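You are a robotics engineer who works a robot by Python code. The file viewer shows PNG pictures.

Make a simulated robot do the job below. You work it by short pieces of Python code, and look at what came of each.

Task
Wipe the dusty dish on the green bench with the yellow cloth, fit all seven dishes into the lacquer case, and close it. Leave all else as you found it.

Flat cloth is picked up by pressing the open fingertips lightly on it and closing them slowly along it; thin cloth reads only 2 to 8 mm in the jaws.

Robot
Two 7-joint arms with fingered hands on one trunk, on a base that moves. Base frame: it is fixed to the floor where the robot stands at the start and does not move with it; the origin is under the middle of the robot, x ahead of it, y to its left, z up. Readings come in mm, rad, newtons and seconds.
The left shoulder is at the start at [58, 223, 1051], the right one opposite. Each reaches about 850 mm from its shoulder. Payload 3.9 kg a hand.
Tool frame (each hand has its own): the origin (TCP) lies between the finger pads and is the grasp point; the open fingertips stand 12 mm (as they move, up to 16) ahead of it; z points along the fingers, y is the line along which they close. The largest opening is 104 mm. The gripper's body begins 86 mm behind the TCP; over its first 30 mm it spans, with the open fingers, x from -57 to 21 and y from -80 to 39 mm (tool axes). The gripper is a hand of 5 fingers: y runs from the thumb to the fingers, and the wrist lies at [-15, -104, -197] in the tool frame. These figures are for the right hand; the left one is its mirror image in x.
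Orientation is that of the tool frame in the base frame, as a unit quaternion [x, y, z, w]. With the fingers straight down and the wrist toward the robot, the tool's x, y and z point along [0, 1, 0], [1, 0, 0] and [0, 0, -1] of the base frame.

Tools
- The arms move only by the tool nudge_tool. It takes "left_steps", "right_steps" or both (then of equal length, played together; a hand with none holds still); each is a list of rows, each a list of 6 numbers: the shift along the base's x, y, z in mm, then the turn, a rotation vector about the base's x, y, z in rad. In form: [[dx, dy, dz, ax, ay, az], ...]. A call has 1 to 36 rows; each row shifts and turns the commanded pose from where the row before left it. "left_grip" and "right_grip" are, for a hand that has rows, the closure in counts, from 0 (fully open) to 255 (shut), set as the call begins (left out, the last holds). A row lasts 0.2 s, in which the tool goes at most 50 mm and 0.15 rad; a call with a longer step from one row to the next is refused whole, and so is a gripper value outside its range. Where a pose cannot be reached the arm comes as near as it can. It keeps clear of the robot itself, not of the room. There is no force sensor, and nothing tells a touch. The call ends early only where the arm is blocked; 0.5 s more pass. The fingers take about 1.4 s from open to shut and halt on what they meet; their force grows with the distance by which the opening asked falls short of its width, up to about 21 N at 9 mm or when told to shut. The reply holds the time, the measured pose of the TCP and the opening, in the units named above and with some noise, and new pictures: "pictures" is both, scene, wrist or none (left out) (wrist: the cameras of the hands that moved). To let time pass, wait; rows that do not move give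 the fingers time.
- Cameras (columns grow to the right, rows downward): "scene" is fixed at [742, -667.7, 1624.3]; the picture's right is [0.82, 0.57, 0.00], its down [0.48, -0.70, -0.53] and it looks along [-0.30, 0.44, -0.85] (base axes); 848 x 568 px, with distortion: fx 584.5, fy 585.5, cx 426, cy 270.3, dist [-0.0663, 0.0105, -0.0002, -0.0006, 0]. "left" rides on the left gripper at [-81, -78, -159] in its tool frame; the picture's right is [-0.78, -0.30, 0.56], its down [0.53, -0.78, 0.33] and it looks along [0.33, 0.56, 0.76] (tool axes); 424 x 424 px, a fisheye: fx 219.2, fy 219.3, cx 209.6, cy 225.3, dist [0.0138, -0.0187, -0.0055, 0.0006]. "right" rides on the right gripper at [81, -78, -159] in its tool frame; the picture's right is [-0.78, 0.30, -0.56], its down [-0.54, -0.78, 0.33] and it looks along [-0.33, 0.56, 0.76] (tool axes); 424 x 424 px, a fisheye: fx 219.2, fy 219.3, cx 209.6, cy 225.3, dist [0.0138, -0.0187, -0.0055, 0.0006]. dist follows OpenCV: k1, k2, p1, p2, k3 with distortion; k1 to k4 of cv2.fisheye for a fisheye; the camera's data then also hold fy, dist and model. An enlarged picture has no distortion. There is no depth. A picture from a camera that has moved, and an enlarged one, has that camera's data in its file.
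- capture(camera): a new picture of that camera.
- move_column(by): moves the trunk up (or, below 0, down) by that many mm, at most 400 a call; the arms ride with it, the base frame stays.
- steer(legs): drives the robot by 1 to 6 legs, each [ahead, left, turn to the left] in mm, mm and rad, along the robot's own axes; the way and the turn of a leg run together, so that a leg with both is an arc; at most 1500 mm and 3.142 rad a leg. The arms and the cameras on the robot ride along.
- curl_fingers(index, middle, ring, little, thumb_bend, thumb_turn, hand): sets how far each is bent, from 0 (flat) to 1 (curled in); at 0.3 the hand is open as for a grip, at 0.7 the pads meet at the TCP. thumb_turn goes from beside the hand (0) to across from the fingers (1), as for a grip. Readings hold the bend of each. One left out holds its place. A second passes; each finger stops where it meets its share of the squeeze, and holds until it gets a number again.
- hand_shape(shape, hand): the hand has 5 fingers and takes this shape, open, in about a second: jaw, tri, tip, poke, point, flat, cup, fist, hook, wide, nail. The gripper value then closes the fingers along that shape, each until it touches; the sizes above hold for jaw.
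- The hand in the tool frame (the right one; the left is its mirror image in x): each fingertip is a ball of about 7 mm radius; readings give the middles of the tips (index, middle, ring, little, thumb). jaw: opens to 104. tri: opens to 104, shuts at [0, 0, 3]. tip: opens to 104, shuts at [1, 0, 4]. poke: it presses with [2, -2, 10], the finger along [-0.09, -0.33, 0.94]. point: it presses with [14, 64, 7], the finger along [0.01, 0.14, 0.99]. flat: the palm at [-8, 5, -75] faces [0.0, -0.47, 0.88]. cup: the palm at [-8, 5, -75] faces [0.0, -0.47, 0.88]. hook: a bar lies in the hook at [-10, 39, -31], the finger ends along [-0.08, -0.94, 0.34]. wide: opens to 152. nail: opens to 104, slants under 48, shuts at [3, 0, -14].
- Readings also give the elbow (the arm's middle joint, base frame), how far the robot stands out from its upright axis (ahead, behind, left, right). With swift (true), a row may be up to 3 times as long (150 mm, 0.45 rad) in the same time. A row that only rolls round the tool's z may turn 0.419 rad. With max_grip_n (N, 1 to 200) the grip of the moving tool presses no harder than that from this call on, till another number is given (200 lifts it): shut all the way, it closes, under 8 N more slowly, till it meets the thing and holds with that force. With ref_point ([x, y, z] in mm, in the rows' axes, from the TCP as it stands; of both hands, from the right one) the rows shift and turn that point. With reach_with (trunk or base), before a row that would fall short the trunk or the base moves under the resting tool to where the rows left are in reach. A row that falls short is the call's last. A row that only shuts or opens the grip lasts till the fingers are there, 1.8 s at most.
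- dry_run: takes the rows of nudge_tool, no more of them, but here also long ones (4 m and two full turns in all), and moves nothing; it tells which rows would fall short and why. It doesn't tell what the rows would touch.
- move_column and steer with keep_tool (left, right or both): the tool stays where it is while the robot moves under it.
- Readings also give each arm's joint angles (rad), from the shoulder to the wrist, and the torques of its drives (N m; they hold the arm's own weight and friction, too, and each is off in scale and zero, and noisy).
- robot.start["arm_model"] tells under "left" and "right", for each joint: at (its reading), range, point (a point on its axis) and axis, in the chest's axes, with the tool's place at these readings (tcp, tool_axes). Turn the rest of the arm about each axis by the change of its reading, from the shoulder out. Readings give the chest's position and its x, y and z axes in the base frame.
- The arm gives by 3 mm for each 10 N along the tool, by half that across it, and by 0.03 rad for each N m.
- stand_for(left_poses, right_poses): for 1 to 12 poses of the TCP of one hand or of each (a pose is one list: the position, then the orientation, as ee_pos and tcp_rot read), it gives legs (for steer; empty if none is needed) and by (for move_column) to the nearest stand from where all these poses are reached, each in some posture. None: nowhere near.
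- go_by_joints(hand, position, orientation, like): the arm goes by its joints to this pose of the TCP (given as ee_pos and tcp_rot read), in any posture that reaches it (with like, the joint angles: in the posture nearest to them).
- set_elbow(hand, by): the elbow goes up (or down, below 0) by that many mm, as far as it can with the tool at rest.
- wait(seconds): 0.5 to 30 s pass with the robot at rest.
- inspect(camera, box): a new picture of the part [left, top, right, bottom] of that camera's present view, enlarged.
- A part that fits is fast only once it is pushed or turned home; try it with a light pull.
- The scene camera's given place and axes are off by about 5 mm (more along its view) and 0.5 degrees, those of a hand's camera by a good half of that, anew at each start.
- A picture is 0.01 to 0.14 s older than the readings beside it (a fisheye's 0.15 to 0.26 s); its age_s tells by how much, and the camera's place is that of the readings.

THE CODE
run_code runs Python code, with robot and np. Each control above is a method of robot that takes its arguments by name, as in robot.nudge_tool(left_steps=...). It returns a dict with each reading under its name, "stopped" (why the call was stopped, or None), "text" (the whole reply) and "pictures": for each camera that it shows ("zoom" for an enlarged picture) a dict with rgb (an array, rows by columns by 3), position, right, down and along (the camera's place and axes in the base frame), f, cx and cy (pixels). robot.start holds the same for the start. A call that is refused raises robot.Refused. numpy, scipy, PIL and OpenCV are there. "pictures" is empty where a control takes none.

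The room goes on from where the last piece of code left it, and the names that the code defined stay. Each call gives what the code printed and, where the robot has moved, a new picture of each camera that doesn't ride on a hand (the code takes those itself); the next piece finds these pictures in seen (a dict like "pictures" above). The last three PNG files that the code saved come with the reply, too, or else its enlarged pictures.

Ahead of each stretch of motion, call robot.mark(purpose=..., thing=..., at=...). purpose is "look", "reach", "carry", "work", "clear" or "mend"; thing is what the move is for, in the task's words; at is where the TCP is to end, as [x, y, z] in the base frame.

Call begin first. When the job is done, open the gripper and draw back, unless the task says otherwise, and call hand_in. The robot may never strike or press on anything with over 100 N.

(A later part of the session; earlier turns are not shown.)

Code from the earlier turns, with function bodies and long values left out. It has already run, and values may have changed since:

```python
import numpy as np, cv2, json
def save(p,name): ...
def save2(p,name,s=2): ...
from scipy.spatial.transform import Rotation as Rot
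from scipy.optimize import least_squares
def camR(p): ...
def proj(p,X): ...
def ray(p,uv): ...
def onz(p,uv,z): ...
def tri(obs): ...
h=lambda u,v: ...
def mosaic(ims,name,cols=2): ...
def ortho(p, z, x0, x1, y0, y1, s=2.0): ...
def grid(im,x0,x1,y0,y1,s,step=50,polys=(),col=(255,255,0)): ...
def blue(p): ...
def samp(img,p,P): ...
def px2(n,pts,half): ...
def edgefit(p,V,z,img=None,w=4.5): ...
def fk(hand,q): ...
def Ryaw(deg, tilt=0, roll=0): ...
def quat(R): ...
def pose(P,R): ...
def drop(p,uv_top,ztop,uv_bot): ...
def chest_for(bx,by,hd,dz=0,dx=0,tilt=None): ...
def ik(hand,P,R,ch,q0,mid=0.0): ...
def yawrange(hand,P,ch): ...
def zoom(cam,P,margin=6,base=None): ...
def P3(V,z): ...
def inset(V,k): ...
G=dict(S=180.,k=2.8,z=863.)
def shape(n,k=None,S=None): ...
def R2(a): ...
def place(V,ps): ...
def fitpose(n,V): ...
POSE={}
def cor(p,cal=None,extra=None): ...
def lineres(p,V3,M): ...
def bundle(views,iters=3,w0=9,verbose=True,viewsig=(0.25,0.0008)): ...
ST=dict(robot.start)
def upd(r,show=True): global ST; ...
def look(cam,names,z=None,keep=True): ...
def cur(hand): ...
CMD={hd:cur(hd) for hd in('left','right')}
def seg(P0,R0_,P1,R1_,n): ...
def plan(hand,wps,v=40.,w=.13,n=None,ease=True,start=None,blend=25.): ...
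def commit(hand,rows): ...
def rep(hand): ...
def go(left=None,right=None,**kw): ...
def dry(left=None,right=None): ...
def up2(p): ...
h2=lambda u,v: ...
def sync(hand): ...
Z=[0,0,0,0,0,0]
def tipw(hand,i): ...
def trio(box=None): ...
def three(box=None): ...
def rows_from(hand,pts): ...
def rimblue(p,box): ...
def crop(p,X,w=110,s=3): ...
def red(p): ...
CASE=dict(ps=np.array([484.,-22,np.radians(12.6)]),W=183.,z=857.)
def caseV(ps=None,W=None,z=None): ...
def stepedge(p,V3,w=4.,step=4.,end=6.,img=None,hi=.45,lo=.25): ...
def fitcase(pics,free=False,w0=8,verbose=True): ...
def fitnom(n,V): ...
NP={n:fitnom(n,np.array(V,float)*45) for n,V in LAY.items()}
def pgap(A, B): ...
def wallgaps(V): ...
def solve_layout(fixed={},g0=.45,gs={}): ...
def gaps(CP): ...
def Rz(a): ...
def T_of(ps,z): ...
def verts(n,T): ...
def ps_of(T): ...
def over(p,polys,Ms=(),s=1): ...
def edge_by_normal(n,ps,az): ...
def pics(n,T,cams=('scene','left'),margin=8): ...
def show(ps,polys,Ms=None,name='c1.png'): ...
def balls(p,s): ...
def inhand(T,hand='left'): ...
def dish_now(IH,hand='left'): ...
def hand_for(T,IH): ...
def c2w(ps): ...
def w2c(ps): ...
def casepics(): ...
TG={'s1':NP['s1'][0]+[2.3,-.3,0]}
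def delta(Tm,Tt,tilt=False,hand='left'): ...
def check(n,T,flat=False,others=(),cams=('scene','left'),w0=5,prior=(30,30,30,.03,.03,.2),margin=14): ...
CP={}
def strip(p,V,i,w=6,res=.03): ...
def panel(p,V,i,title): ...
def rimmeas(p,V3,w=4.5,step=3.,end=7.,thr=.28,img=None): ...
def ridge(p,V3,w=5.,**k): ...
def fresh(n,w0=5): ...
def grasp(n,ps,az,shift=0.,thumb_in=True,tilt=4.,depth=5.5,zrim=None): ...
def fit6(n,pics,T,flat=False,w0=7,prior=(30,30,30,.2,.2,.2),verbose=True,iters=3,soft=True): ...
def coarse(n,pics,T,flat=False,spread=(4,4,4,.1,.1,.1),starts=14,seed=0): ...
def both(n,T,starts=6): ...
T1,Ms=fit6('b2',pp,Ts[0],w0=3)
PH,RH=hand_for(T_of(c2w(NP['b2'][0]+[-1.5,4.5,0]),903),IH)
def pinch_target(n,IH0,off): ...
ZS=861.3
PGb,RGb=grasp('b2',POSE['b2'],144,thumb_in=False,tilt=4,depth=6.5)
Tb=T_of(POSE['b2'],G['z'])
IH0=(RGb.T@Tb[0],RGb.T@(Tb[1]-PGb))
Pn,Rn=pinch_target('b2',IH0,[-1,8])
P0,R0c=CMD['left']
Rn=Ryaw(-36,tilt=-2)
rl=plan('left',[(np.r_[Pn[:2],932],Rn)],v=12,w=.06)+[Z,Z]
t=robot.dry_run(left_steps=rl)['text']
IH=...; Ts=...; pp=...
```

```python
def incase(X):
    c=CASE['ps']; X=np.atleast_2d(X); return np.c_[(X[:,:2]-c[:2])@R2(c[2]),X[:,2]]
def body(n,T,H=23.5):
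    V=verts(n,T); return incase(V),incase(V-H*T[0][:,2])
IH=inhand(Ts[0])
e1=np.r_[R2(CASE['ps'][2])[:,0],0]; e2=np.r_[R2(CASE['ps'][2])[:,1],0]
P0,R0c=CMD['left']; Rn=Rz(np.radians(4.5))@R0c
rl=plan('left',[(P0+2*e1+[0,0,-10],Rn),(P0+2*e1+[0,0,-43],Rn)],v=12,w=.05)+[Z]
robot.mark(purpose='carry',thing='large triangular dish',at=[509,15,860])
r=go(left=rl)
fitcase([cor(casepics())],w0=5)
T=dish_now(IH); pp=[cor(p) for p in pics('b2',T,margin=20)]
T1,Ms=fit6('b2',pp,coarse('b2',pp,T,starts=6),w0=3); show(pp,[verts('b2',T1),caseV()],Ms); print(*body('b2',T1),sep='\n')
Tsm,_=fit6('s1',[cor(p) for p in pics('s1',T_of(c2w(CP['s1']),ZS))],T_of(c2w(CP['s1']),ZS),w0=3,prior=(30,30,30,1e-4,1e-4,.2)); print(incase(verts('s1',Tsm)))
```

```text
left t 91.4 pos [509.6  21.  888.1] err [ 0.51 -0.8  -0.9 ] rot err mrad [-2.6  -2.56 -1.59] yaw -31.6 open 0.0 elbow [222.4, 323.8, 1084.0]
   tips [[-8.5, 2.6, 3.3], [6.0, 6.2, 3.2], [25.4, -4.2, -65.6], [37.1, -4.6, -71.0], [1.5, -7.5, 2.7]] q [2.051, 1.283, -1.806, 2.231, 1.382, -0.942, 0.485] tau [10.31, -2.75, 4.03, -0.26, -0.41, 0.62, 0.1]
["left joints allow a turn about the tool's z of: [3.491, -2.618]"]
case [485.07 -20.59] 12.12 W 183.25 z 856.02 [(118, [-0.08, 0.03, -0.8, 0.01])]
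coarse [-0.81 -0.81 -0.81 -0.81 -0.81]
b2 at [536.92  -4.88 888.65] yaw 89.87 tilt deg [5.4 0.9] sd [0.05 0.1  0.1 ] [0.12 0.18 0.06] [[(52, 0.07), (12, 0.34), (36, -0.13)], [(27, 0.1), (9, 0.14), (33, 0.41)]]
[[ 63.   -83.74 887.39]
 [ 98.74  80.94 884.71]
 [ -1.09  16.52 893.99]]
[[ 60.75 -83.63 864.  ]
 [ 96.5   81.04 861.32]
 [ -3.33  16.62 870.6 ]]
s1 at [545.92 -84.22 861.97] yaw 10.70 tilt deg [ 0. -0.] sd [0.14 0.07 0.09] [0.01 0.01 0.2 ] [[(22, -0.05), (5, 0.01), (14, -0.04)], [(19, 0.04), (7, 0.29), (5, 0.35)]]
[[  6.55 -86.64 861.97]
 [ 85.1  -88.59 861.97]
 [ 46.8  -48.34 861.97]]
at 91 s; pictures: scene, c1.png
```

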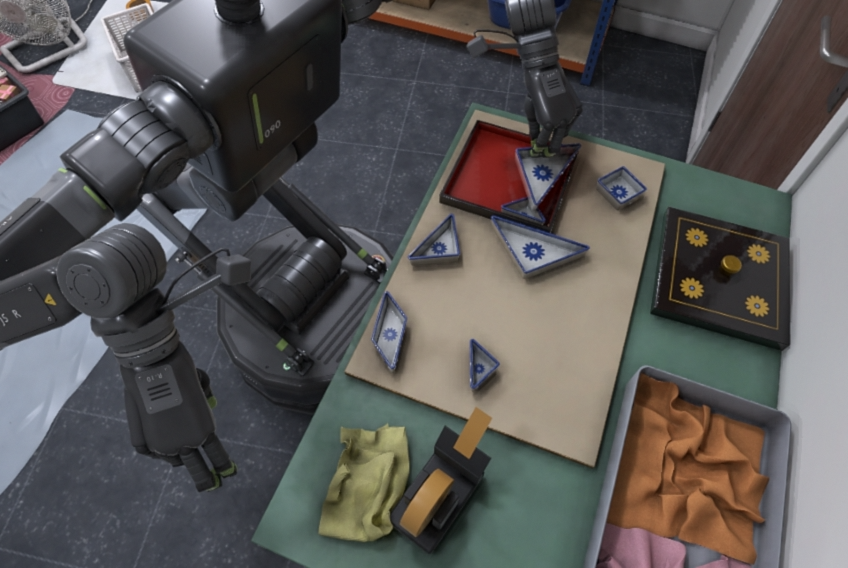

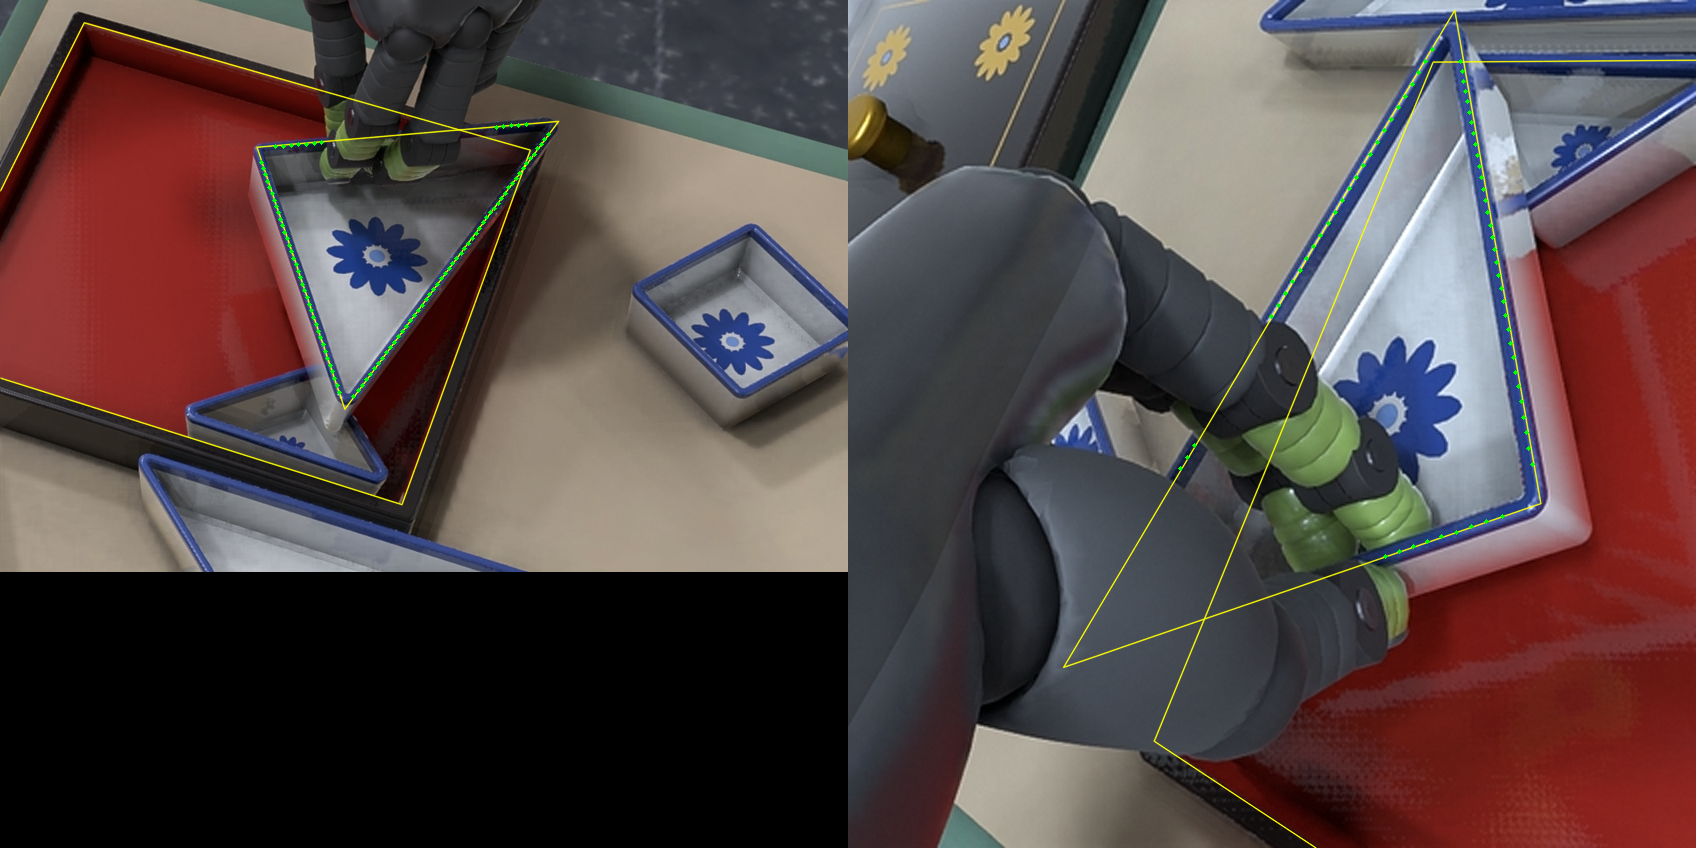

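```python
ZS=862.; CP['s1']=w2c(ps_of(Tsm))
robot.mark(purpose='mend',thing='large triangular dish',at=[509,15,860])
IH=inhand(T1); P0,R0c=CMD['left']
rl=plan('left',[(P0+10*e2-2*e1+[0,0,9],Rz(np.radians(12))@R0c)],n=8)+[Z]
r=go(left=rl)
def state(n,T,others=(),starts=6,spread=(4,4,6,.15,.15,.12),flat=False):
    fitcase([cor(casepics())],w0=5)
    pp=[cor(p) for p in pics(n,T,margin=20)]
    T1,Ms=fit6(n,pp,coarse(n,pp,T,starts=starts,spread=spread,flat=flat) if starts else T,w0=3,flat=flat)
    for m in others:
        Tm=T_of(c2w(CP[m]),ZS); Tm,_=fit6(m,[cor(p) for p in pics(m,Tm)],Tm,w0=3,flat=True,prior=(1.5,1.5,1,1,1,.03)); CP[m]=w2c(ps_of(Tm))
    show(pp,[verts(n,T1),caseV()]+[verts(m,T_of(c2w(CP[m]),ZS)) for m in others],Ms); a_,b_=body(n,T1); print('rim',a_.round(1).tolist(),'\nfoot',b_.round(1).tolist())
    return T1,pp
T1,pp=state('b2',dish_now(IH),others=['s1'],starts=10)
```

```text
left t 93.6 pos [504.1  30.9 896.5] err [-0.94 -0.26 -1.5 ] rot err mrad [ 3.23 -7.25  5.02] yaw -19.2 open 0.0 elbow [225.0, 326.7, 1079.4]
   tips [[-9.1, 5.1, 5.6], [8.3, 7.8, 4.1], [25.4, -4.2, -65.6], [37.1, -4.6, -71.0], [0.6, -6.4, 3.5]] q [2.068, 1.286, -1.782, 2.3, 1.243, -1.072, 0.785] tau [10.09, -3.23, 4.12, -1.25, -0.85, 0.54, 0.13]
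["left joints allow a turn about the tool's z of: [3.665, -2.094]"]
case [485.08 -20.61] 12.16 W 183.25 z 856.02 [(112, [-0.09, -0.0, -0.74, -0.01])]
coarse [-0.8 -0.8 -0.8 -0.8 -0.8]
b2 at [539.    14.55 885.31] yaw 106.97 tilt deg [18.88 -4.05] sd [0.06 0.11 0.14] [0.25 0.11 0.07] [[(46, 0.03), (5, 0.06), (36, -0.22)], [(23, -0.03), (9, 0.02), (33, 0.32)]]
s1 at [546.19 -84.15 862.  ] yaw 10.78 tilt deg [0. 0.] sd [0.12 0.07 0.  ] [0.   0.   0.22] [[(22, -0.01), (13, 0.05), (14, -0.21)], [(21, -1.34), (14, -0.18), (8, 1.4)]]
rim [[93.3, -56.1, 862.9], [79.3, 109.3, 891.7], [6.4, 15.6, 901.7]] 
foot [[86.1, -52.9, 840.7], [72.1, 112.6, 869.6], [-0.8, 18.9, 879.6]]
at 94 s; pictures: scene, c1.png
```

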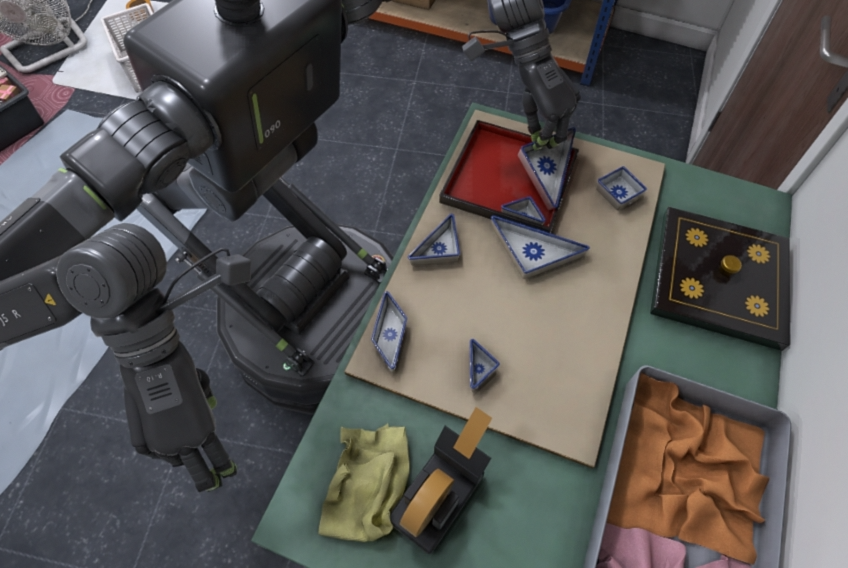

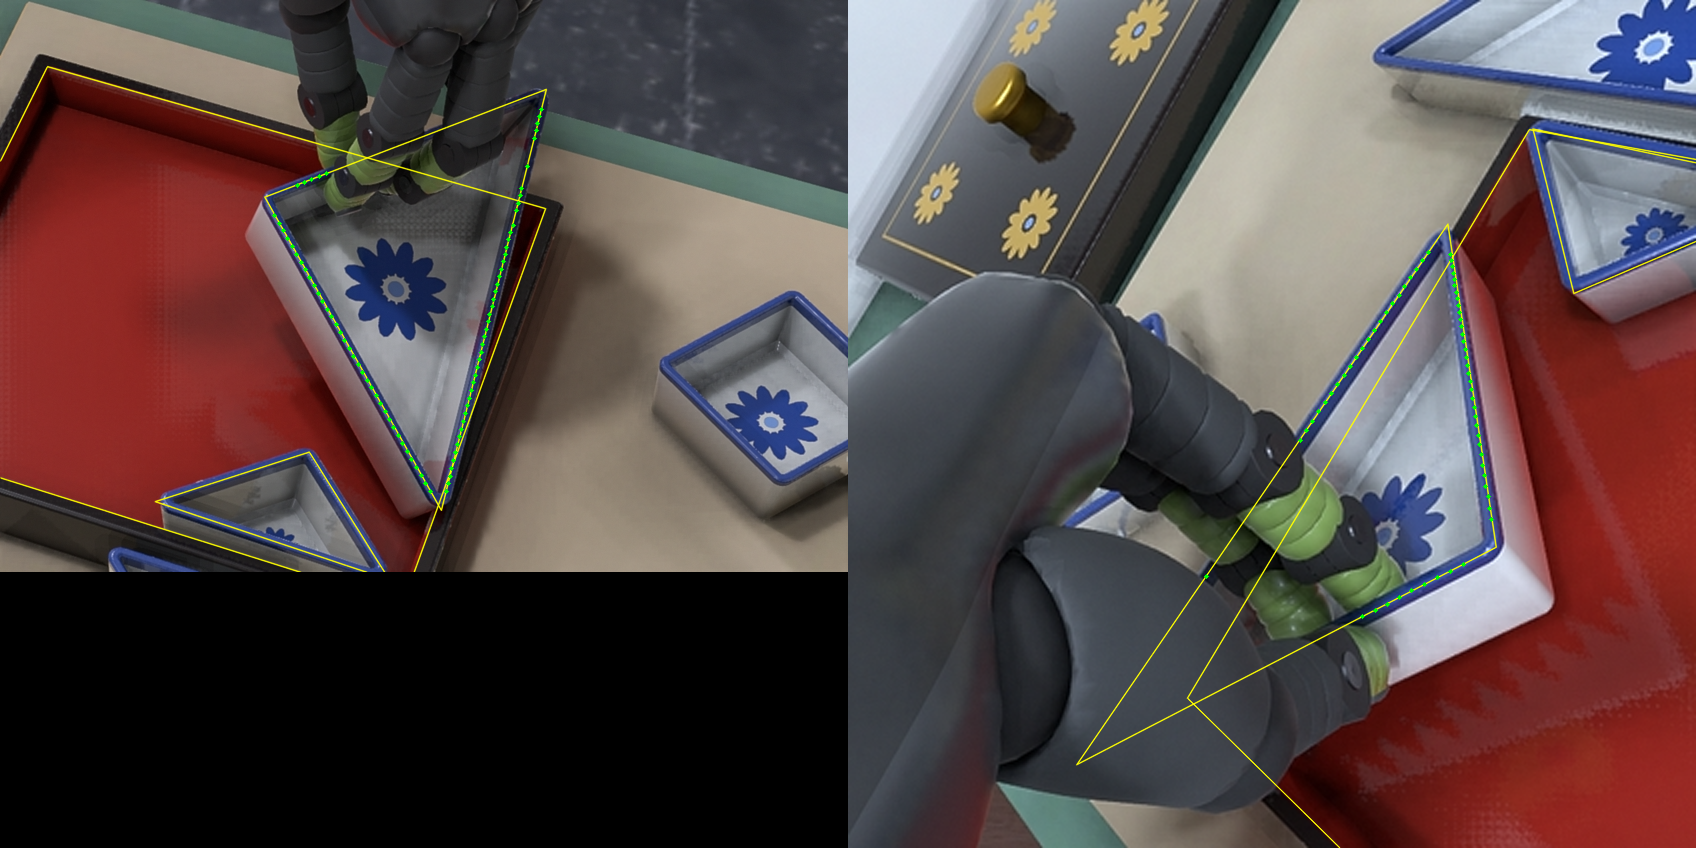

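```python
def pinch_to(n,T,ps_case,z=None):
    """shift of the TCP that brings the pinched spot to where it lies with the dish level at ps_case"""
    P,R=cur('left'); X=P+R@[0,0,3.5]; loc=T[0].T@(X-T[1]); Tt=T_of(c2w(ps_case),z or ZS); print('pinch in dish',loc); return Tt[0]@loc+Tt[1]-X
robot.mark(purpose='carry',thing='large triangular dish',at=[509,15,860])
d=pinch_to('b2',T1,NP['b2'][0]+[-1.2,2.5,0]); print(d)
IH=inhand(T1); P0,R0c=CMD['left']
rl=plan('left',[(P0+np.r_[d[:2],-7],Rz(np.radians(-4))@R0c)],n=5)+[Z]
r=go(left=rl)
T1,pp=state('b2',dish_now(IH),others=['s1'],starts=8)
```

```text
pinch in dish [26.69 28.15 -5.36]
[  4.65 -16.49 -36.37]
left t 95.0 pos [509.8  14.2 891. ] err [ 0.1  -0.47  0.  ] rot err mrad [ 0.84 -2.84  2.63] yaw -23.4 open 0.0 elbow [236.0, 316.8, 1087.2]
   tips [[-8.7, 4.6, 4.3], [12.2, 7.3, 2.5], [25.4, -4.2, -65.6], [37.1, -4.6, -71.0], [0.9, -7.2, 2.0]] q [2.058, 1.241, -1.815, 2.278, 1.244, -1.014, 0.75] tau [10.7, -3.2, 3.87, -1.24, -0.61, 0.54, 0.02]
["left joints allow a turn about the tool's z of: [3.665, -2.443]"]
case [485.09 -20.59] 12.16 W 183.25 z 856.02 [(114, [-0.11, 0.0, -0.81, -0.01])]
coarse [-0.83 -0.83 -0.83 -0.83 -0.83]
b2 at [543.55  -3.63 882.36] yaw 105.48 tilt deg [16.5  -3.66] sd [0.07 0.1  0.16] [0.25 0.13 0.08] [[(39, 0.06), (4, 0.26), (36, -0.14)], [(21, -0.04), (9, 0.04), (33, 0.27)]]
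s1 at [545.84 -84.27 862.  ] yaw 10.66 tilt deg [-0. -0.] sd [0.11 0.07 0.  ] [0.   0.   0.22] [[(22, 0.0), (13, -0.21), (14, 0.0)], [(2, 1.11), (14, 0.18)]]
rim [[92.1, -76.4, 863.2], [82.5, 90.1, 887.3], [6.3, -1.0, 897.0]] 
foot [[85.8, -73.5, 840.7], [76.2, 93.0, 864.9], [-0.0, 1.9, 874.5]]
at 95 s; pictures: scene, c1.png
```

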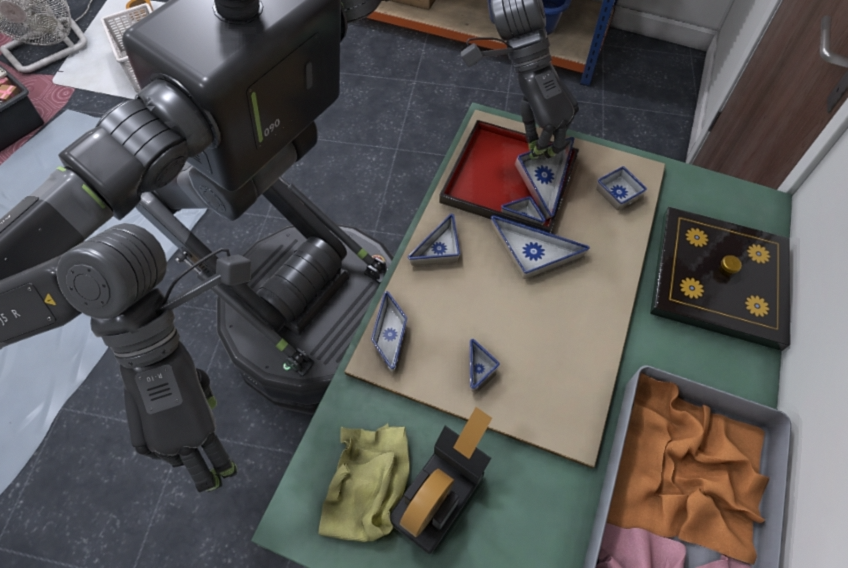

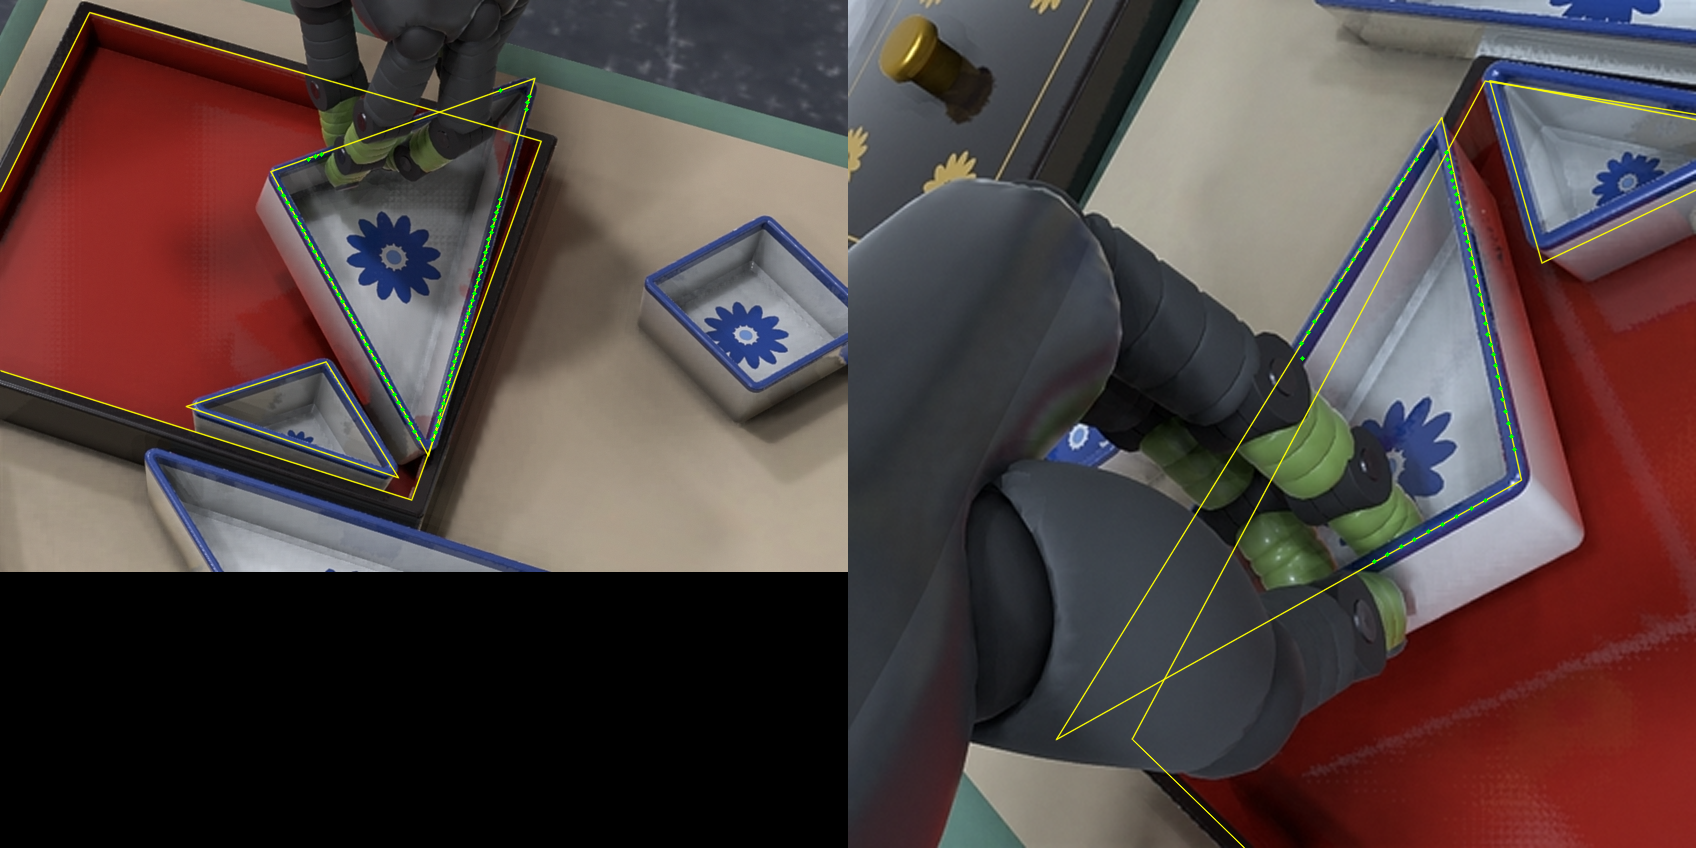

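```python
IH=inhand(T1); P0,R0c=CMD['left']
rl=plan('left',[(P0-3*e2+[0,0,-5],Rz(np.radians(-2))@R0c),(P0-3*e2+[0,0,-16],Rz(np.radians(-4))@R0c),(P0-1.5*e2+.7*e1+[0,0,-28],Rz(np.radians(-6))@R0c)],n=7)+[Z]
r=go(left=rl)
T1,pp=state('b2',T_of(c2w(NP['b2'][0]+[0,1,0]),ZS+1.5),others=['s1'],starts=4,spread=(2,2,2,.03,.03,.03))
gaps({'s1':CP['s1'],'b2':w2c(ps_of(T1))})
```

```text
left t 97.0 pos [511.1  12.  863.6] err [ 0.41 -1.35  0.6 ] rot err mrad [-1.24 -5.7   8.47] yaw -29.0 open 0.0 elbow [238.6, 320.4, 1081.2]
   tips [[-12.9, 4.1, 4.5], [7.6, 6.4, 2.0], [25.4, -4.2, -65.6], [37.1, -4.6, -71.0], [-2.0, -7.7, 3.1]] q [1.984, 1.248, -1.84, 2.253, 1.223, -0.908, 0.634] tau [10.41, -2.85, 3.71, 0.34, -0.39, 0.55, 0.15]
["left joints allow a turn about the tool's z of: [3.491, -2.269]"]
case [485.09 -20.59] 12.15 W 183.25 z 856.02 [(124, [-0.07, 0.03, -0.78, 0.02])]
coarse [-0.72 -0.72 -0.72 -0.72]
b2 at [542.61  -8.31 864.47] yaw 103.14 tilt deg [ 0.25 -0.11] sd [0.07 0.11 0.12] [0.23 0.19 0.09] [[(36, -0.01), (10, -0.38), (36, -0.25)], [(20, -0.07), (10, -0.01), (34, 1.08)]]
s1 at [546.19 -84.15 862.  ] yaw 10.65 tilt deg [ 0. -0.] sd [0.14 0.08 0.  ] [0.   0.   0.24] [[(22, -0.04), (13, 0.01), (14, -0.19)], [(20, -1.2), (14, -0.92), (5, 1.58)]]
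rim [[87.9, -83.9, 864.1], [85.0, 84.6, 864.6], [2.2, -1.1, 864.7]] 
foot [[87.8, -83.8, 840.6], [84.9, 84.7, 841.1], [2.1, -1.0, 841.2]]
  s1 off [1.36 0.01] rot -1.50 {'far': 3.28, 'right': -0.07} {}
  b2 off [-1.18 -0.1 ] rot 0.99 {'far': 0.67, 'left': 3.95, 'right': 4.7} {'s1': -0.37}
at 97 s; pictures: scene, c1.png
```

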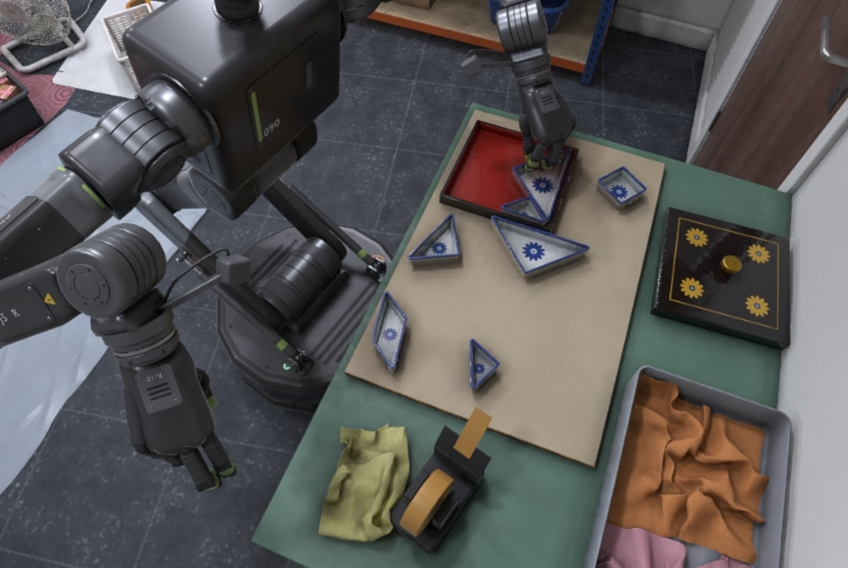

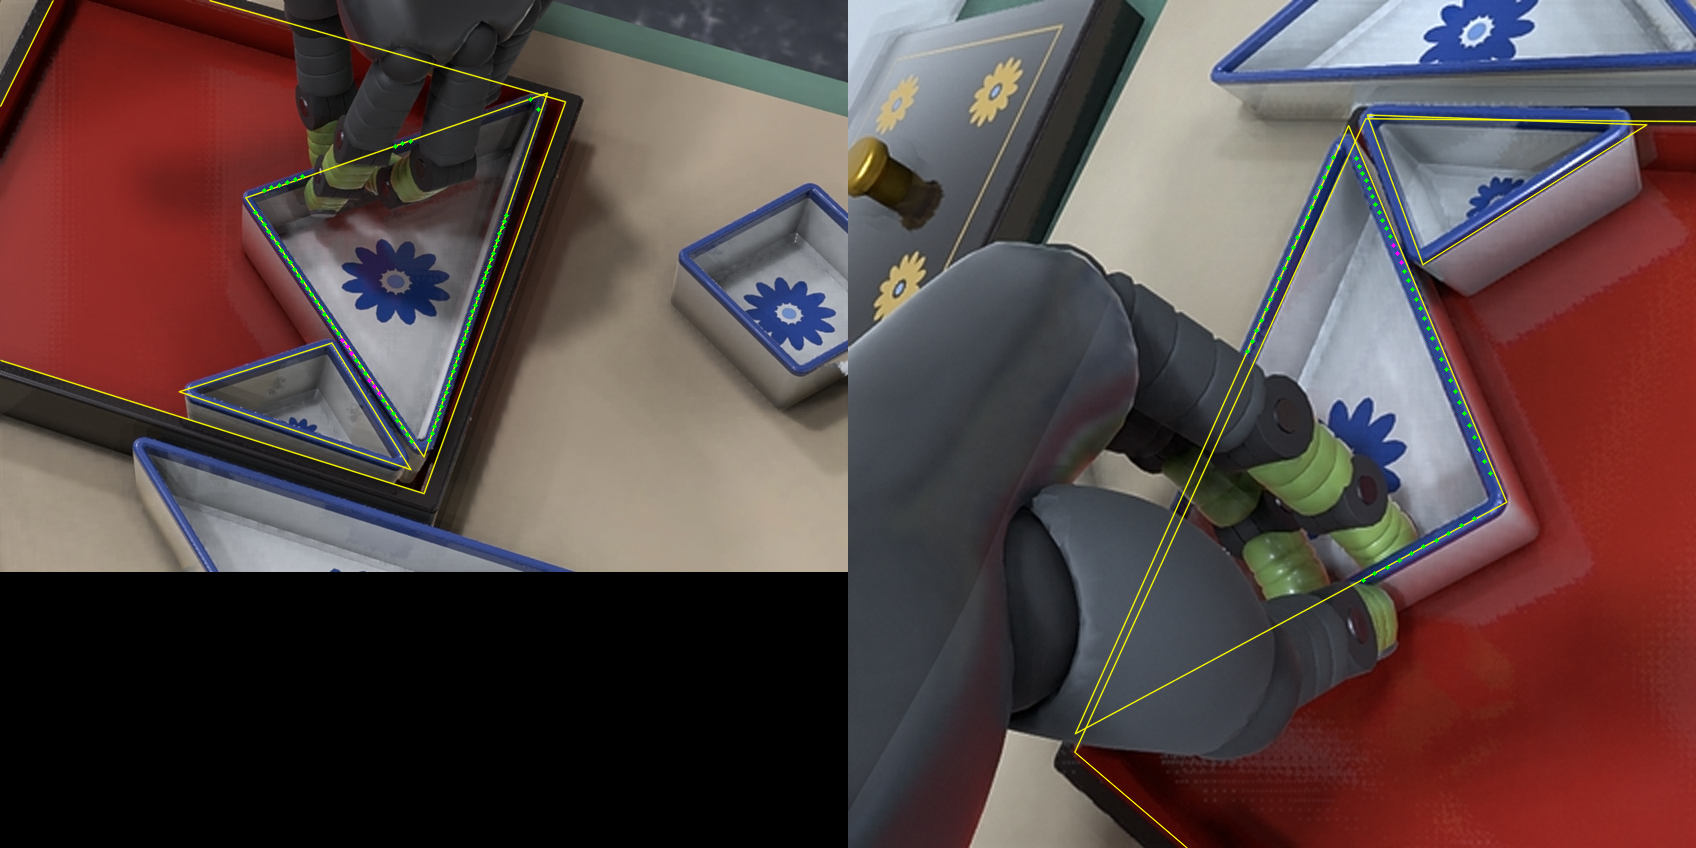

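```python
def gather(objs,cams=('scene','left')):
    """objs: name -> T. Enlarged pictures of each, and of the case's four edges"""
    out=[]
    for c in cams:
        base=robot.capture(camera=c)['pictures'][c]
        def ok(P):
            if c=='scene': return True
            d=P-base['position']; ang=np.degrees(np.arccos(d@base['along']/np.linalg.norm(d,axis=1))); return ang.max()<64
        for n,T in objs.items():
            V=verts(n,T)
            if ok(V):
                p=zoom(c,V,margin=10,base=base)
                if p is not None: out.append((n,p))
        Vc=caseV()
        if c=='scene': out.append(('case',zoom(c,caseV(W=195),margin=2,base=base)))
        else:
            for i in range(4):
                a,b=Vc[i],Vc[(i+1)%4]; P=np.linspace(a,b,13); d=P-base['position']; P=P[np.degrees(np.arccos(d@base['along']/np.linalg.norm(d,axis=1)))<52]
                if len(P)>3:
                    p=zoom(c,P,margin=8,base=base)
                    if p is not None: out.append(('case',p))
    return out
def solve(objs,mode,pcs,freeZ=False,w0=4.5,verbose=True):
    """mode: 'seat' (flat at ZS), 'mat' (fixed), 'held' (6 dof)"""
    global ZS
    names=[n for n in objs if mode[n]!='mat']; k=len(names)
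    sig=np.r_[[1.2]*3,[.005]*3, 2,2,.02, (1.5 if freeZ else 1e-3),(1. if freeZ else 1e-3)]
    for n in names: sig=np.r_[sig,[3,3,1e-3,1e-5,1e-5,.04] if mode[n]=='seat' else [6,6,6,.05,.05,.1]]
    c0=CASE['ps'].copy()
    def un(x):
        Ts=dict(objs)
        for j,n in enumerate(names):
            y=x[11+6*j:17+6*j]; T=objs[n]; t=T[1]+y[:3]
            if mode[n]=='seat': t=np.r_[t[:2],ZS+x[9]]
            Ts[n]=(Rot.from_rotvec(y[3:]).as_matrix()@T[0],t)
        Vs={n:verts(n,T) for n,T in Ts.items()}; Vs['case']=caseV(c0+x[6:9],z=CASE['z']+x[10]); return Ts,Vs
    cs=lambda p,x: cor(p,extra=x[:6] if p['cam']=='left' else None)
    x=np.zeros(len(sig))
    for it in range(2):
        Ts,Vs=un(x); Ms=[(stepedge(cs(p,x),Vs[n],w=4.5) if n=='case' else rimmeas(cs(p,x),Vs[n],w=w0 if it==0 else 2.2)) for n,p in pcs]
        for (n,p),M in zip(pcs,Ms):
            if n=='case':
                M[:,4]=1
                if p['cam']=='scene': M[M[:,0]==2,4]=-.8   # glare on this bevel
        def f(x,sc=.3,split=False):
            Ts,Vs=un(x); rs=[lineres(cs(p,x),Vs[n],M) if len(M) else np.zeros(0) for (n,p),M in zip(pcs,Ms)]
            if split: return rs
            r=np.concatenate([r*(.5+.5*M[:,4]) for r,M in zip(rs,Ms)])
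            return np.r_[np.sign(r)*np.sqrt(2*np.log1p((r/sc)**2))*sc/.6,x/sig]
        for sc in([2,.6] if it==0 else [.6,.25]): s=least_squares(f,x,x_scale=sig,kwargs=dict(sc=sc),max_nfev=15); x=s.x
    Ts,Vs=un(x); sd=np.sqrt(np.diag(np.linalg.pinv(s.jac.T@s.jac))); CASE['ps']=c0+x[6:9]
    if freeZ: ZS+=x[9]; CASE['z']+=x[10]
    if verbose:
        print('left view off',x[:3],x[3:6]*1000,'case',CASE['ps'][:2],np.degrees(CASE['ps'][2]).round(2),'ZS %.2f (%.2f) case z %.2f (%.2f)'%(ZS,sd[9],CASE['z'],sd[10]))
        print([(n,p['cam'][0],len(r),round(float(np.median(np.abs(r))),2)) for (n,p),r in zip(pcs,f(x,split=True)) if len(r)])
        for j,n in enumerate(names):
            if mode[n]=='held': print(n,'z %.1f'%Ts[n][1][2],'tilt',np.degrees(R2(-CASE['ps'][2])@Ts[n][0][:2,2]),'sd',sd[11+6*j:14+6*j],np.degrees(sd[14+6*j:17+6*j]))
    return Ts,[cs(p,x) for n,p in pcs],Ms
objs={'b2':T_of(ps_of(T1),ZS),'s1':T_of(c2w(CP['s1']),ZS),'b1':T_of(POSE['b1'],G['z']),'sq':T_of(POSE['sq'],G['z']),'s2':T_of(POSE['s2'],G['z']),'med':T_of(POSE['med'],G['z'])}
pcs=gather(objs)
Ts,pc,Ms=solve(objs,dict(b2='held',s1='seat',b1='mat',sq='mat',s2='mat',med='mat'),pcs,freeZ=True)
gaps({n:w2c(ps_of(Ts[n])) for n in['s1','b2']})
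def showall(Ts,pcs,pc,Ms,n):
    k=[i for i,(m,p) in enumerate(pcs) if m==n]
    show([pc[i] for i in k],[verts(m,T) for m,T in Ts.items()]+[caseV()],[Ms[i] for i in k])
showall(Ts,pcs,pc,Ms,'b2')
```

```text
left view off [ 0.97 -0.64 -0.43] [ 0.27 -0.82 -0.99] case [485.04 -20.28] 12.17 ZS 863.51 (0.11) case z 855.77 (0.34)
[('b2', 's', 82, 0.05), ('s1', 's', 46, 0.84), ('b1', 's', 121, 0.07), ('sq', 's', 55, 0.04), ('s2', 's', 50, 0.04), ('med', 's', 79, 0.17), ('case', 's', 120, 0.09), ('b2', 'l', 64, 0.09), ('s1', 'l', 41, 0.8), ('b1', 'l', 111, 0.04), ('s2', 'l', 44, 0.32), ('med', 'l', 73, 0.11), ('case', 'l', 16, 0.01), ('case', 'l', 3, 0.1), ('case', 'l', 42, 0.13), ('case', 'l', 65, 0.12)]
b2 z 863.9 tilt [ 1.05 -0.19] sd [0.1  0.12 0.16] [0.22 0.24 0.11]
  s1 off [ 1.17 -1.54] rot -1.33 {'far': 3.42, 'right': -1.51} {}
  b2 off [-1.38 -0.44] rot 1.19 {'far': 0.59, 'left': 4.2, 'right': 4.46} {'s1': 0.62}
at 97 s; pictures: c1.png
```

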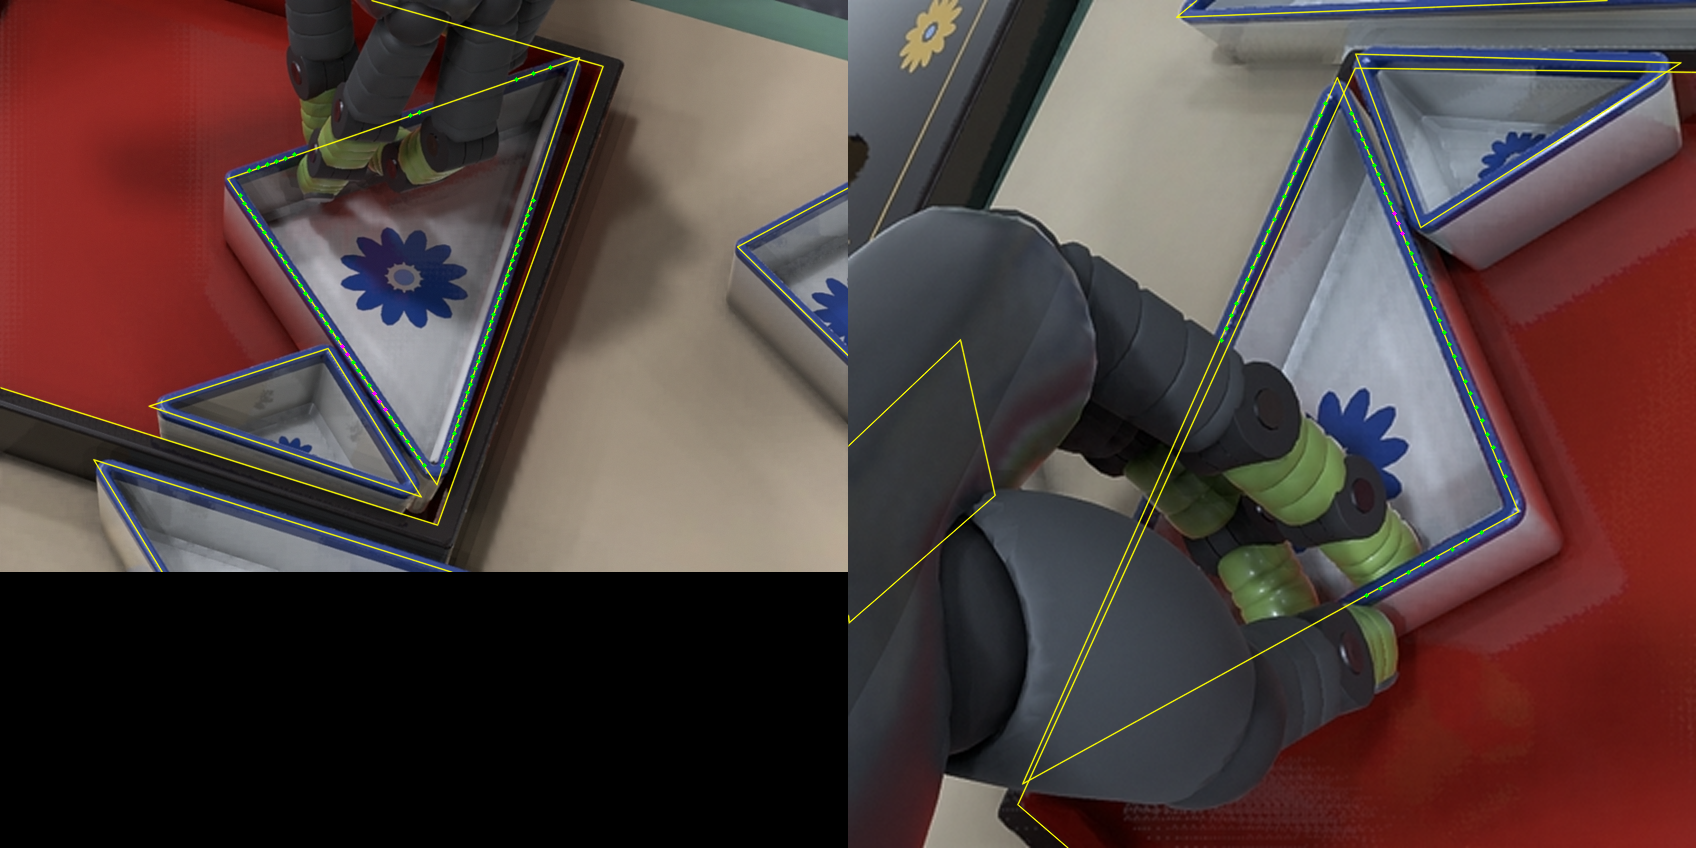

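```python
def irls(fun,x,sig,scales,wts):
    for sc in scales:
        r=fun(x); J=np.stack([(fun(x+sig*1e-2*e)-r)/1e-2 for e in np.eye(len(x))],1); u=x/sig; du=np.zeros(len(x))
        for k in range(6):
            rr=r+J@du; w=wts**2/(1+(rr/sc)**2)/.36
            H=J.T@(J*w[:,None])+np.eye(len(x)); du=-np.linalg.solve(H,J.T@(w*r)+u)
        x=x+du*sig
    return x,np.sqrt(np.diag(np.linalg.inv(H)))*sig
def solve(objs,mode,pcs,freeZ=False,w0=4.5,verbose=True):
    global ZS
    names=[n for n in objs if mode[n]!='mat']
    sig=np.r_[[1.2]*3,[.005]*3, 2,2,.02, (1.5 if freeZ else 1e-3),(1. if freeZ else 1e-3)]
    for n in names: sig=np.r_[sig,[3,3,1e-3,1e-5,1e-5,.04] if mode[n]=='seat' else [6,6,6,.05,.05,.1]]
    c0=CASE['ps'].copy()
    def un(x):
        Ts=dict(objs)
        for j,n in enumerate(names):
            y=x[11+6*j:17+6*j]; T=objs[n]; t=T[1]+y[:3]
            if mode[n]=='seat': t=np.r_[t[:2],ZS+x[9]]
            Ts[n]=(Rot.from_rotvec(y[3:]).as_matrix()@T[0],t)
        Vs={n:verts(n,T) for n,T in Ts.items()}; Vs['case']=caseV(c0+x[6:9],z=CASE['z']+x[10]); return Ts,Vs
    cs=lambda p,x: cor(p,extra=x[:6] if p['cam']=='left' else None)
    x=np.zeros(len(sig))
    for it in range(2):
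        Ts,Vs=un(x); Ms=[(stepedge(cs(p,x),Vs[n],w=4.5) if n=='case' else rimmeas(cs(p,x),Vs[n],w=w0 if it==0 else 2.5)) for n,p in pcs]
        for (n,p),M in zip(pcs,Ms):
            if n=='case':
                M[:,4]=1
                if p['cam']=='scene': M[M[:,0]==2,4]=-.8
        def f(x,split=False):
            Ts,Vs=un(x); rs=[lineres(cs(p,x),Vs[n],M) if len(M) else np.zeros(0) for (n,p),M in zip(pcs,Ms)]
            return rs if split else np.concatenate(rs)
        x,sd=irls(f,x,sig,[3,1,.5] if it==0 else [1,.5,.3],np.concatenate([.5+.5*M[:,4] for M in Ms]))
    Ts,Vs=un(x); rs=f(x,True); CASE['ps']=c0+x[6:9]
    if freeZ: ZS+=x[9]; CASE['z']+=x[10]
    if verbose:
        print('left view off',x[:3],x[3:6]*1000,'case',CASE['ps'][:2],np.degrees(CASE['ps'][2]).round(2),'ZS %.2f (%.2f) case z %.2f (%.2f)'%(ZS,sd[9],CASE['z'],sd[10]))
        print([(n,p['cam'][0],len(r),round(float(np.median(np.abs(r))),2)) for (n,p),r in zip(pcs,rs) if len(r)])
        for j,n in enumerate(names):
            if mode[n]=='held': print(n,'z %.1f'%Ts[n][1][2],'tilt',np.degrees(R2(-CASE['ps'][2])@Ts[n][0][:2,2]),'sd',sd[11+6*j:14+6*j],np.degrees(sd[14+6*j:17+6*j]))
    return Ts,[cs(p,x) for n,p in pcs],Ms
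ZS=862.; CASE['z']=856.
Ts,pc,Ms=solve(objs,dict(b2='held',s1='held',b1='mat',sq='mat',s2='mat',med='mat'),pcs,freeZ=True)
gaps({n:w2c(ps_of(Ts[n])) for n in['s1','b2']})
showall(Ts,pcs,pc,Ms,'s1')
```

```text
left view off [ 0.95 -0.67 -0.41] [ 0.32 -0.91 -1.1 ] case [485.04 -20.28] 12.17 ZS 862.00 (1.50) case z 855.79 (0.43)
[('b2', 's', 81, 0.04), ('s1', 's', 49, 0.06), ('b1', 's', 121, 0.07), ('sq', 's', 55, 0.04), ('s2', 's', 50, 0.04), ('med', 's', 79, 0.17), ('case', 's', 120, 0.07), ('b2', 'l', 64, 0.08), ('s1', 'l', 41, 0.04), ('b1', 'l', 111, 0.04), ('s2', 'l', 44, 0.32), ('med', 'l', 73, 0.11), ('case', 'l', 16, 0.03), ('case', 'l', 4, 0.21), ('case', 'l', 41, 0.12), ('case', 'l', 64, 0.14)]
b2 z 863.9 tilt [ 1.08 -0.19] sd [0.12 0.16 0.21] [0.3  0.31 0.14]
s1 z 863.5 tilt [0.05 0.03] sd [0.19 0.12 0.16] [0.64 0.45 0.32]
  s1 off [ 1.18 -1.54] rot -1.31 {'far': 3.4, 'right': -1.49} {}
  b2 off [-1.4  -0.44] rot 1.20 {'far': 0.59, 'left': 4.19, 'right': 4.47} {'s1': 0.61}
at 97 s; pictures: c1.png
```

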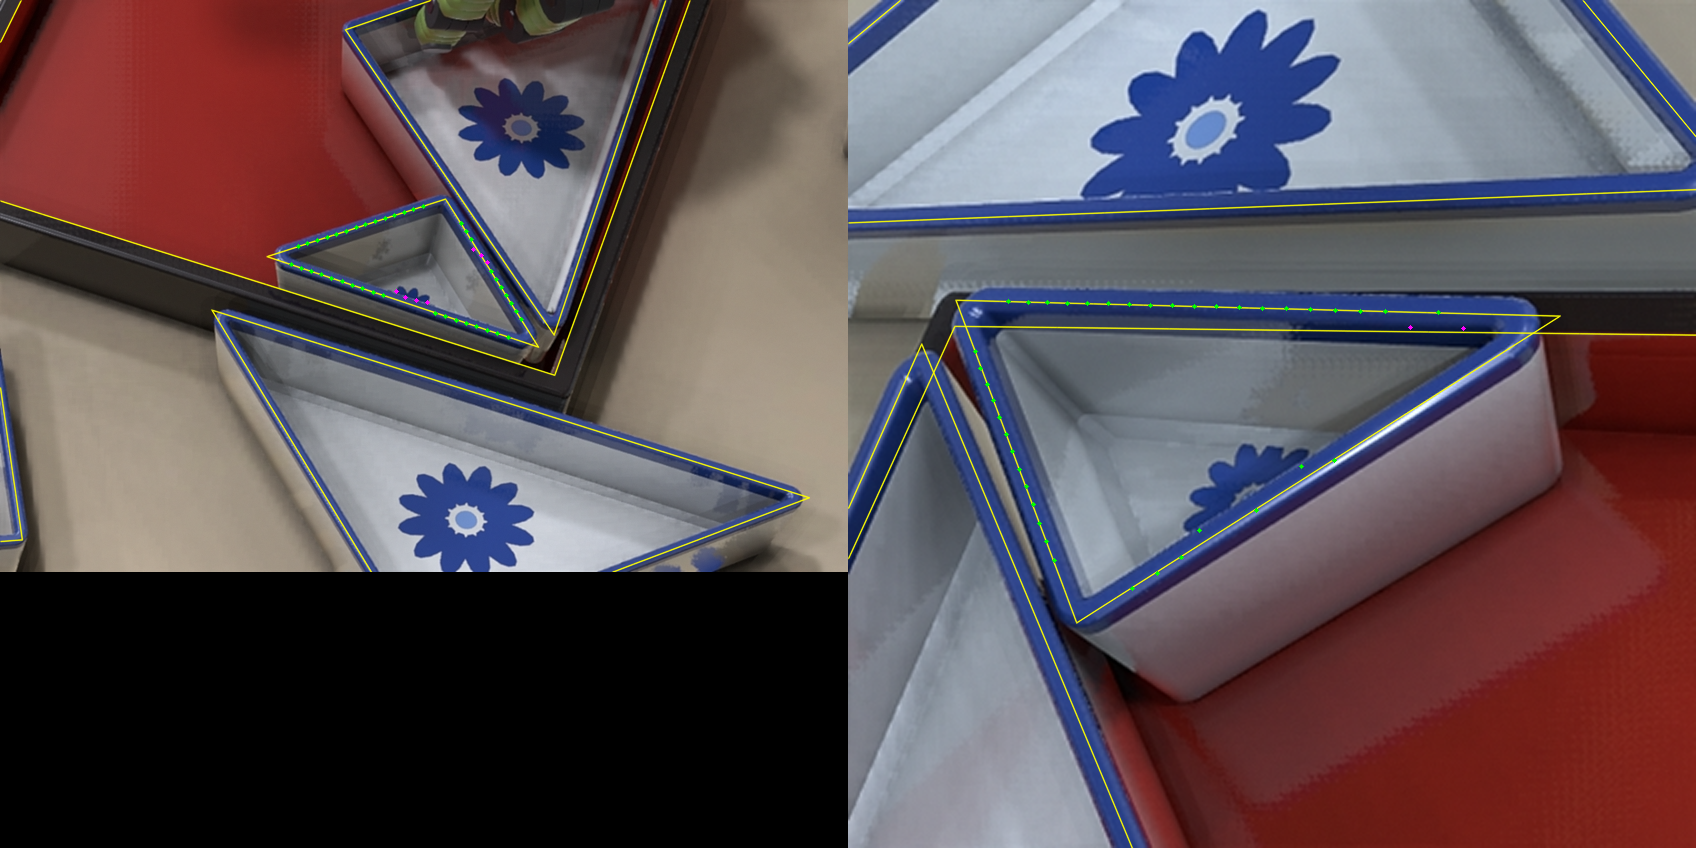

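```python
ZS=863.5; WIN=183.3
CP['s1']=w2c(ps_of(Ts['s1']))
OFF,cl=solve_layout(fixed={'s1':CP['s1']},g0=.4); print(OFF,cl)
TG['b2']=NP['b2'][0]+[1.9,2.2,0]
Pn,Rn=delta(Ts['b2'],T_of(c2w(TG['b2']),Ts['b2'][1][2]-.6)); print(Pn-CMD['left'][0])
r=go(left=plan('left',[(Pn,Rn)],n=2)+[Z])
MAT={'b1','sq','s2','med','par'}
def measure(held,T,mode='seat',show_=True):
    objs={m:T_of(c2w(CP[m]),ZS) for m in CP if m!=held}; md={m:'seat' for m in objs}
    for m in MAT-{held}: objs[m]=T_of(POSE[m],G['z']); md[m]='mat'
    if held: objs[held]=T; md[held]=mode
    pcs=gather(objs); Ts,pc,Ms=solve(objs,md,pcs)
    for m in CP:
        if m!=held: CP[m]=w2c(ps_of(Ts[m]))
    d=dict(CP)
    if held: d[held]=w2c(ps_of(Ts[held]))
    gaps(d)
    if show_ and held: showall(Ts,pcs,pc,Ms,held)
    return Ts[held] if held else None
T1=measure('b2',T_of(c2w(TG['b2']),ZS),'held')
```

```text
{'b2': array([2.02, 2.77]), 'b1': array([2.77, 2.02]), 'med': array([1.51, 1.51]), 'par': array([2.42, 4.  ]), 's2': array([1.28, 0.41]), 'sq': array([3.21, 3.21])} 3.956479655923416
[ 3.1   3.93 -0.6 ]
left t 97.8 pos [514.4  17.4 862.8] err [0.6  0.12 0.4 ] rot err mrad [ 2.82 -8.39  3.49] yaw -30.5 open 0.0 elbow [234.2, 321.2, 1078.7]
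   tips [[-11.4, 3.9, 4.3], [7.6, 6.4, 2.0], [25.4, -4.2, -65.6], [37.1, -4.6, -71.0], [-2.0, -7.7, 3.1]] q [1.981, 1.257, -1.84, 2.234, 1.253, -0.89, 0.572] tau [9.89, -1.67, 3.29, -0.55, -0.33, 0.39, 0.05]
["left joints allow a turn about the tool's z of: [3.491, -2.269]"]
left view off [ 2.24 -2.56 -0.82] [4.32 0.58 3.44] case [485.07 -20.22] 12.14 ZS 863.50 (0.00) case z 855.79 (0.00)
[('s1', 's', 49, 0.06), ('sq', 's', 55, 0.04), ('b1', 's', 121, 0.07), ('par', 's', 62, 0.08), ('med', 's', 79, 0.16), ('s2', 's', 50, 0.04), ('b2', 's', 76, 0.04), ('case', 's', 119, 0.11), ('s1', 'l', 40, 0.04), ('b1', 'l', 111, 0.04), ('med', 'l', 74, 0.1), ('s2', 'l', 44, 0.41), ('b2', 'l', 65, 0.08), ('case', 'l', 19, 0.07), ('case', 'l', 4, 0.31), ('case', 'l', 40, 0.12), ('case', 'l', 66, 0.18)]
b2 z 863.5 tilt [0.65 0.02] sd [0.13 0.17 0.25] [0.4  0.33 0.14]
  s1 off [ 1.21 -1.51] rot -1.33 {'far': 4.85, 'right': -0.0} {}
  b2 off [0.79 1.22] rot -0.83 {'far': 0.41, 'left': 4.98, 'right': 6.61} {'s1': 2.36}
at 98 s; pictures: scene, c1.png
```

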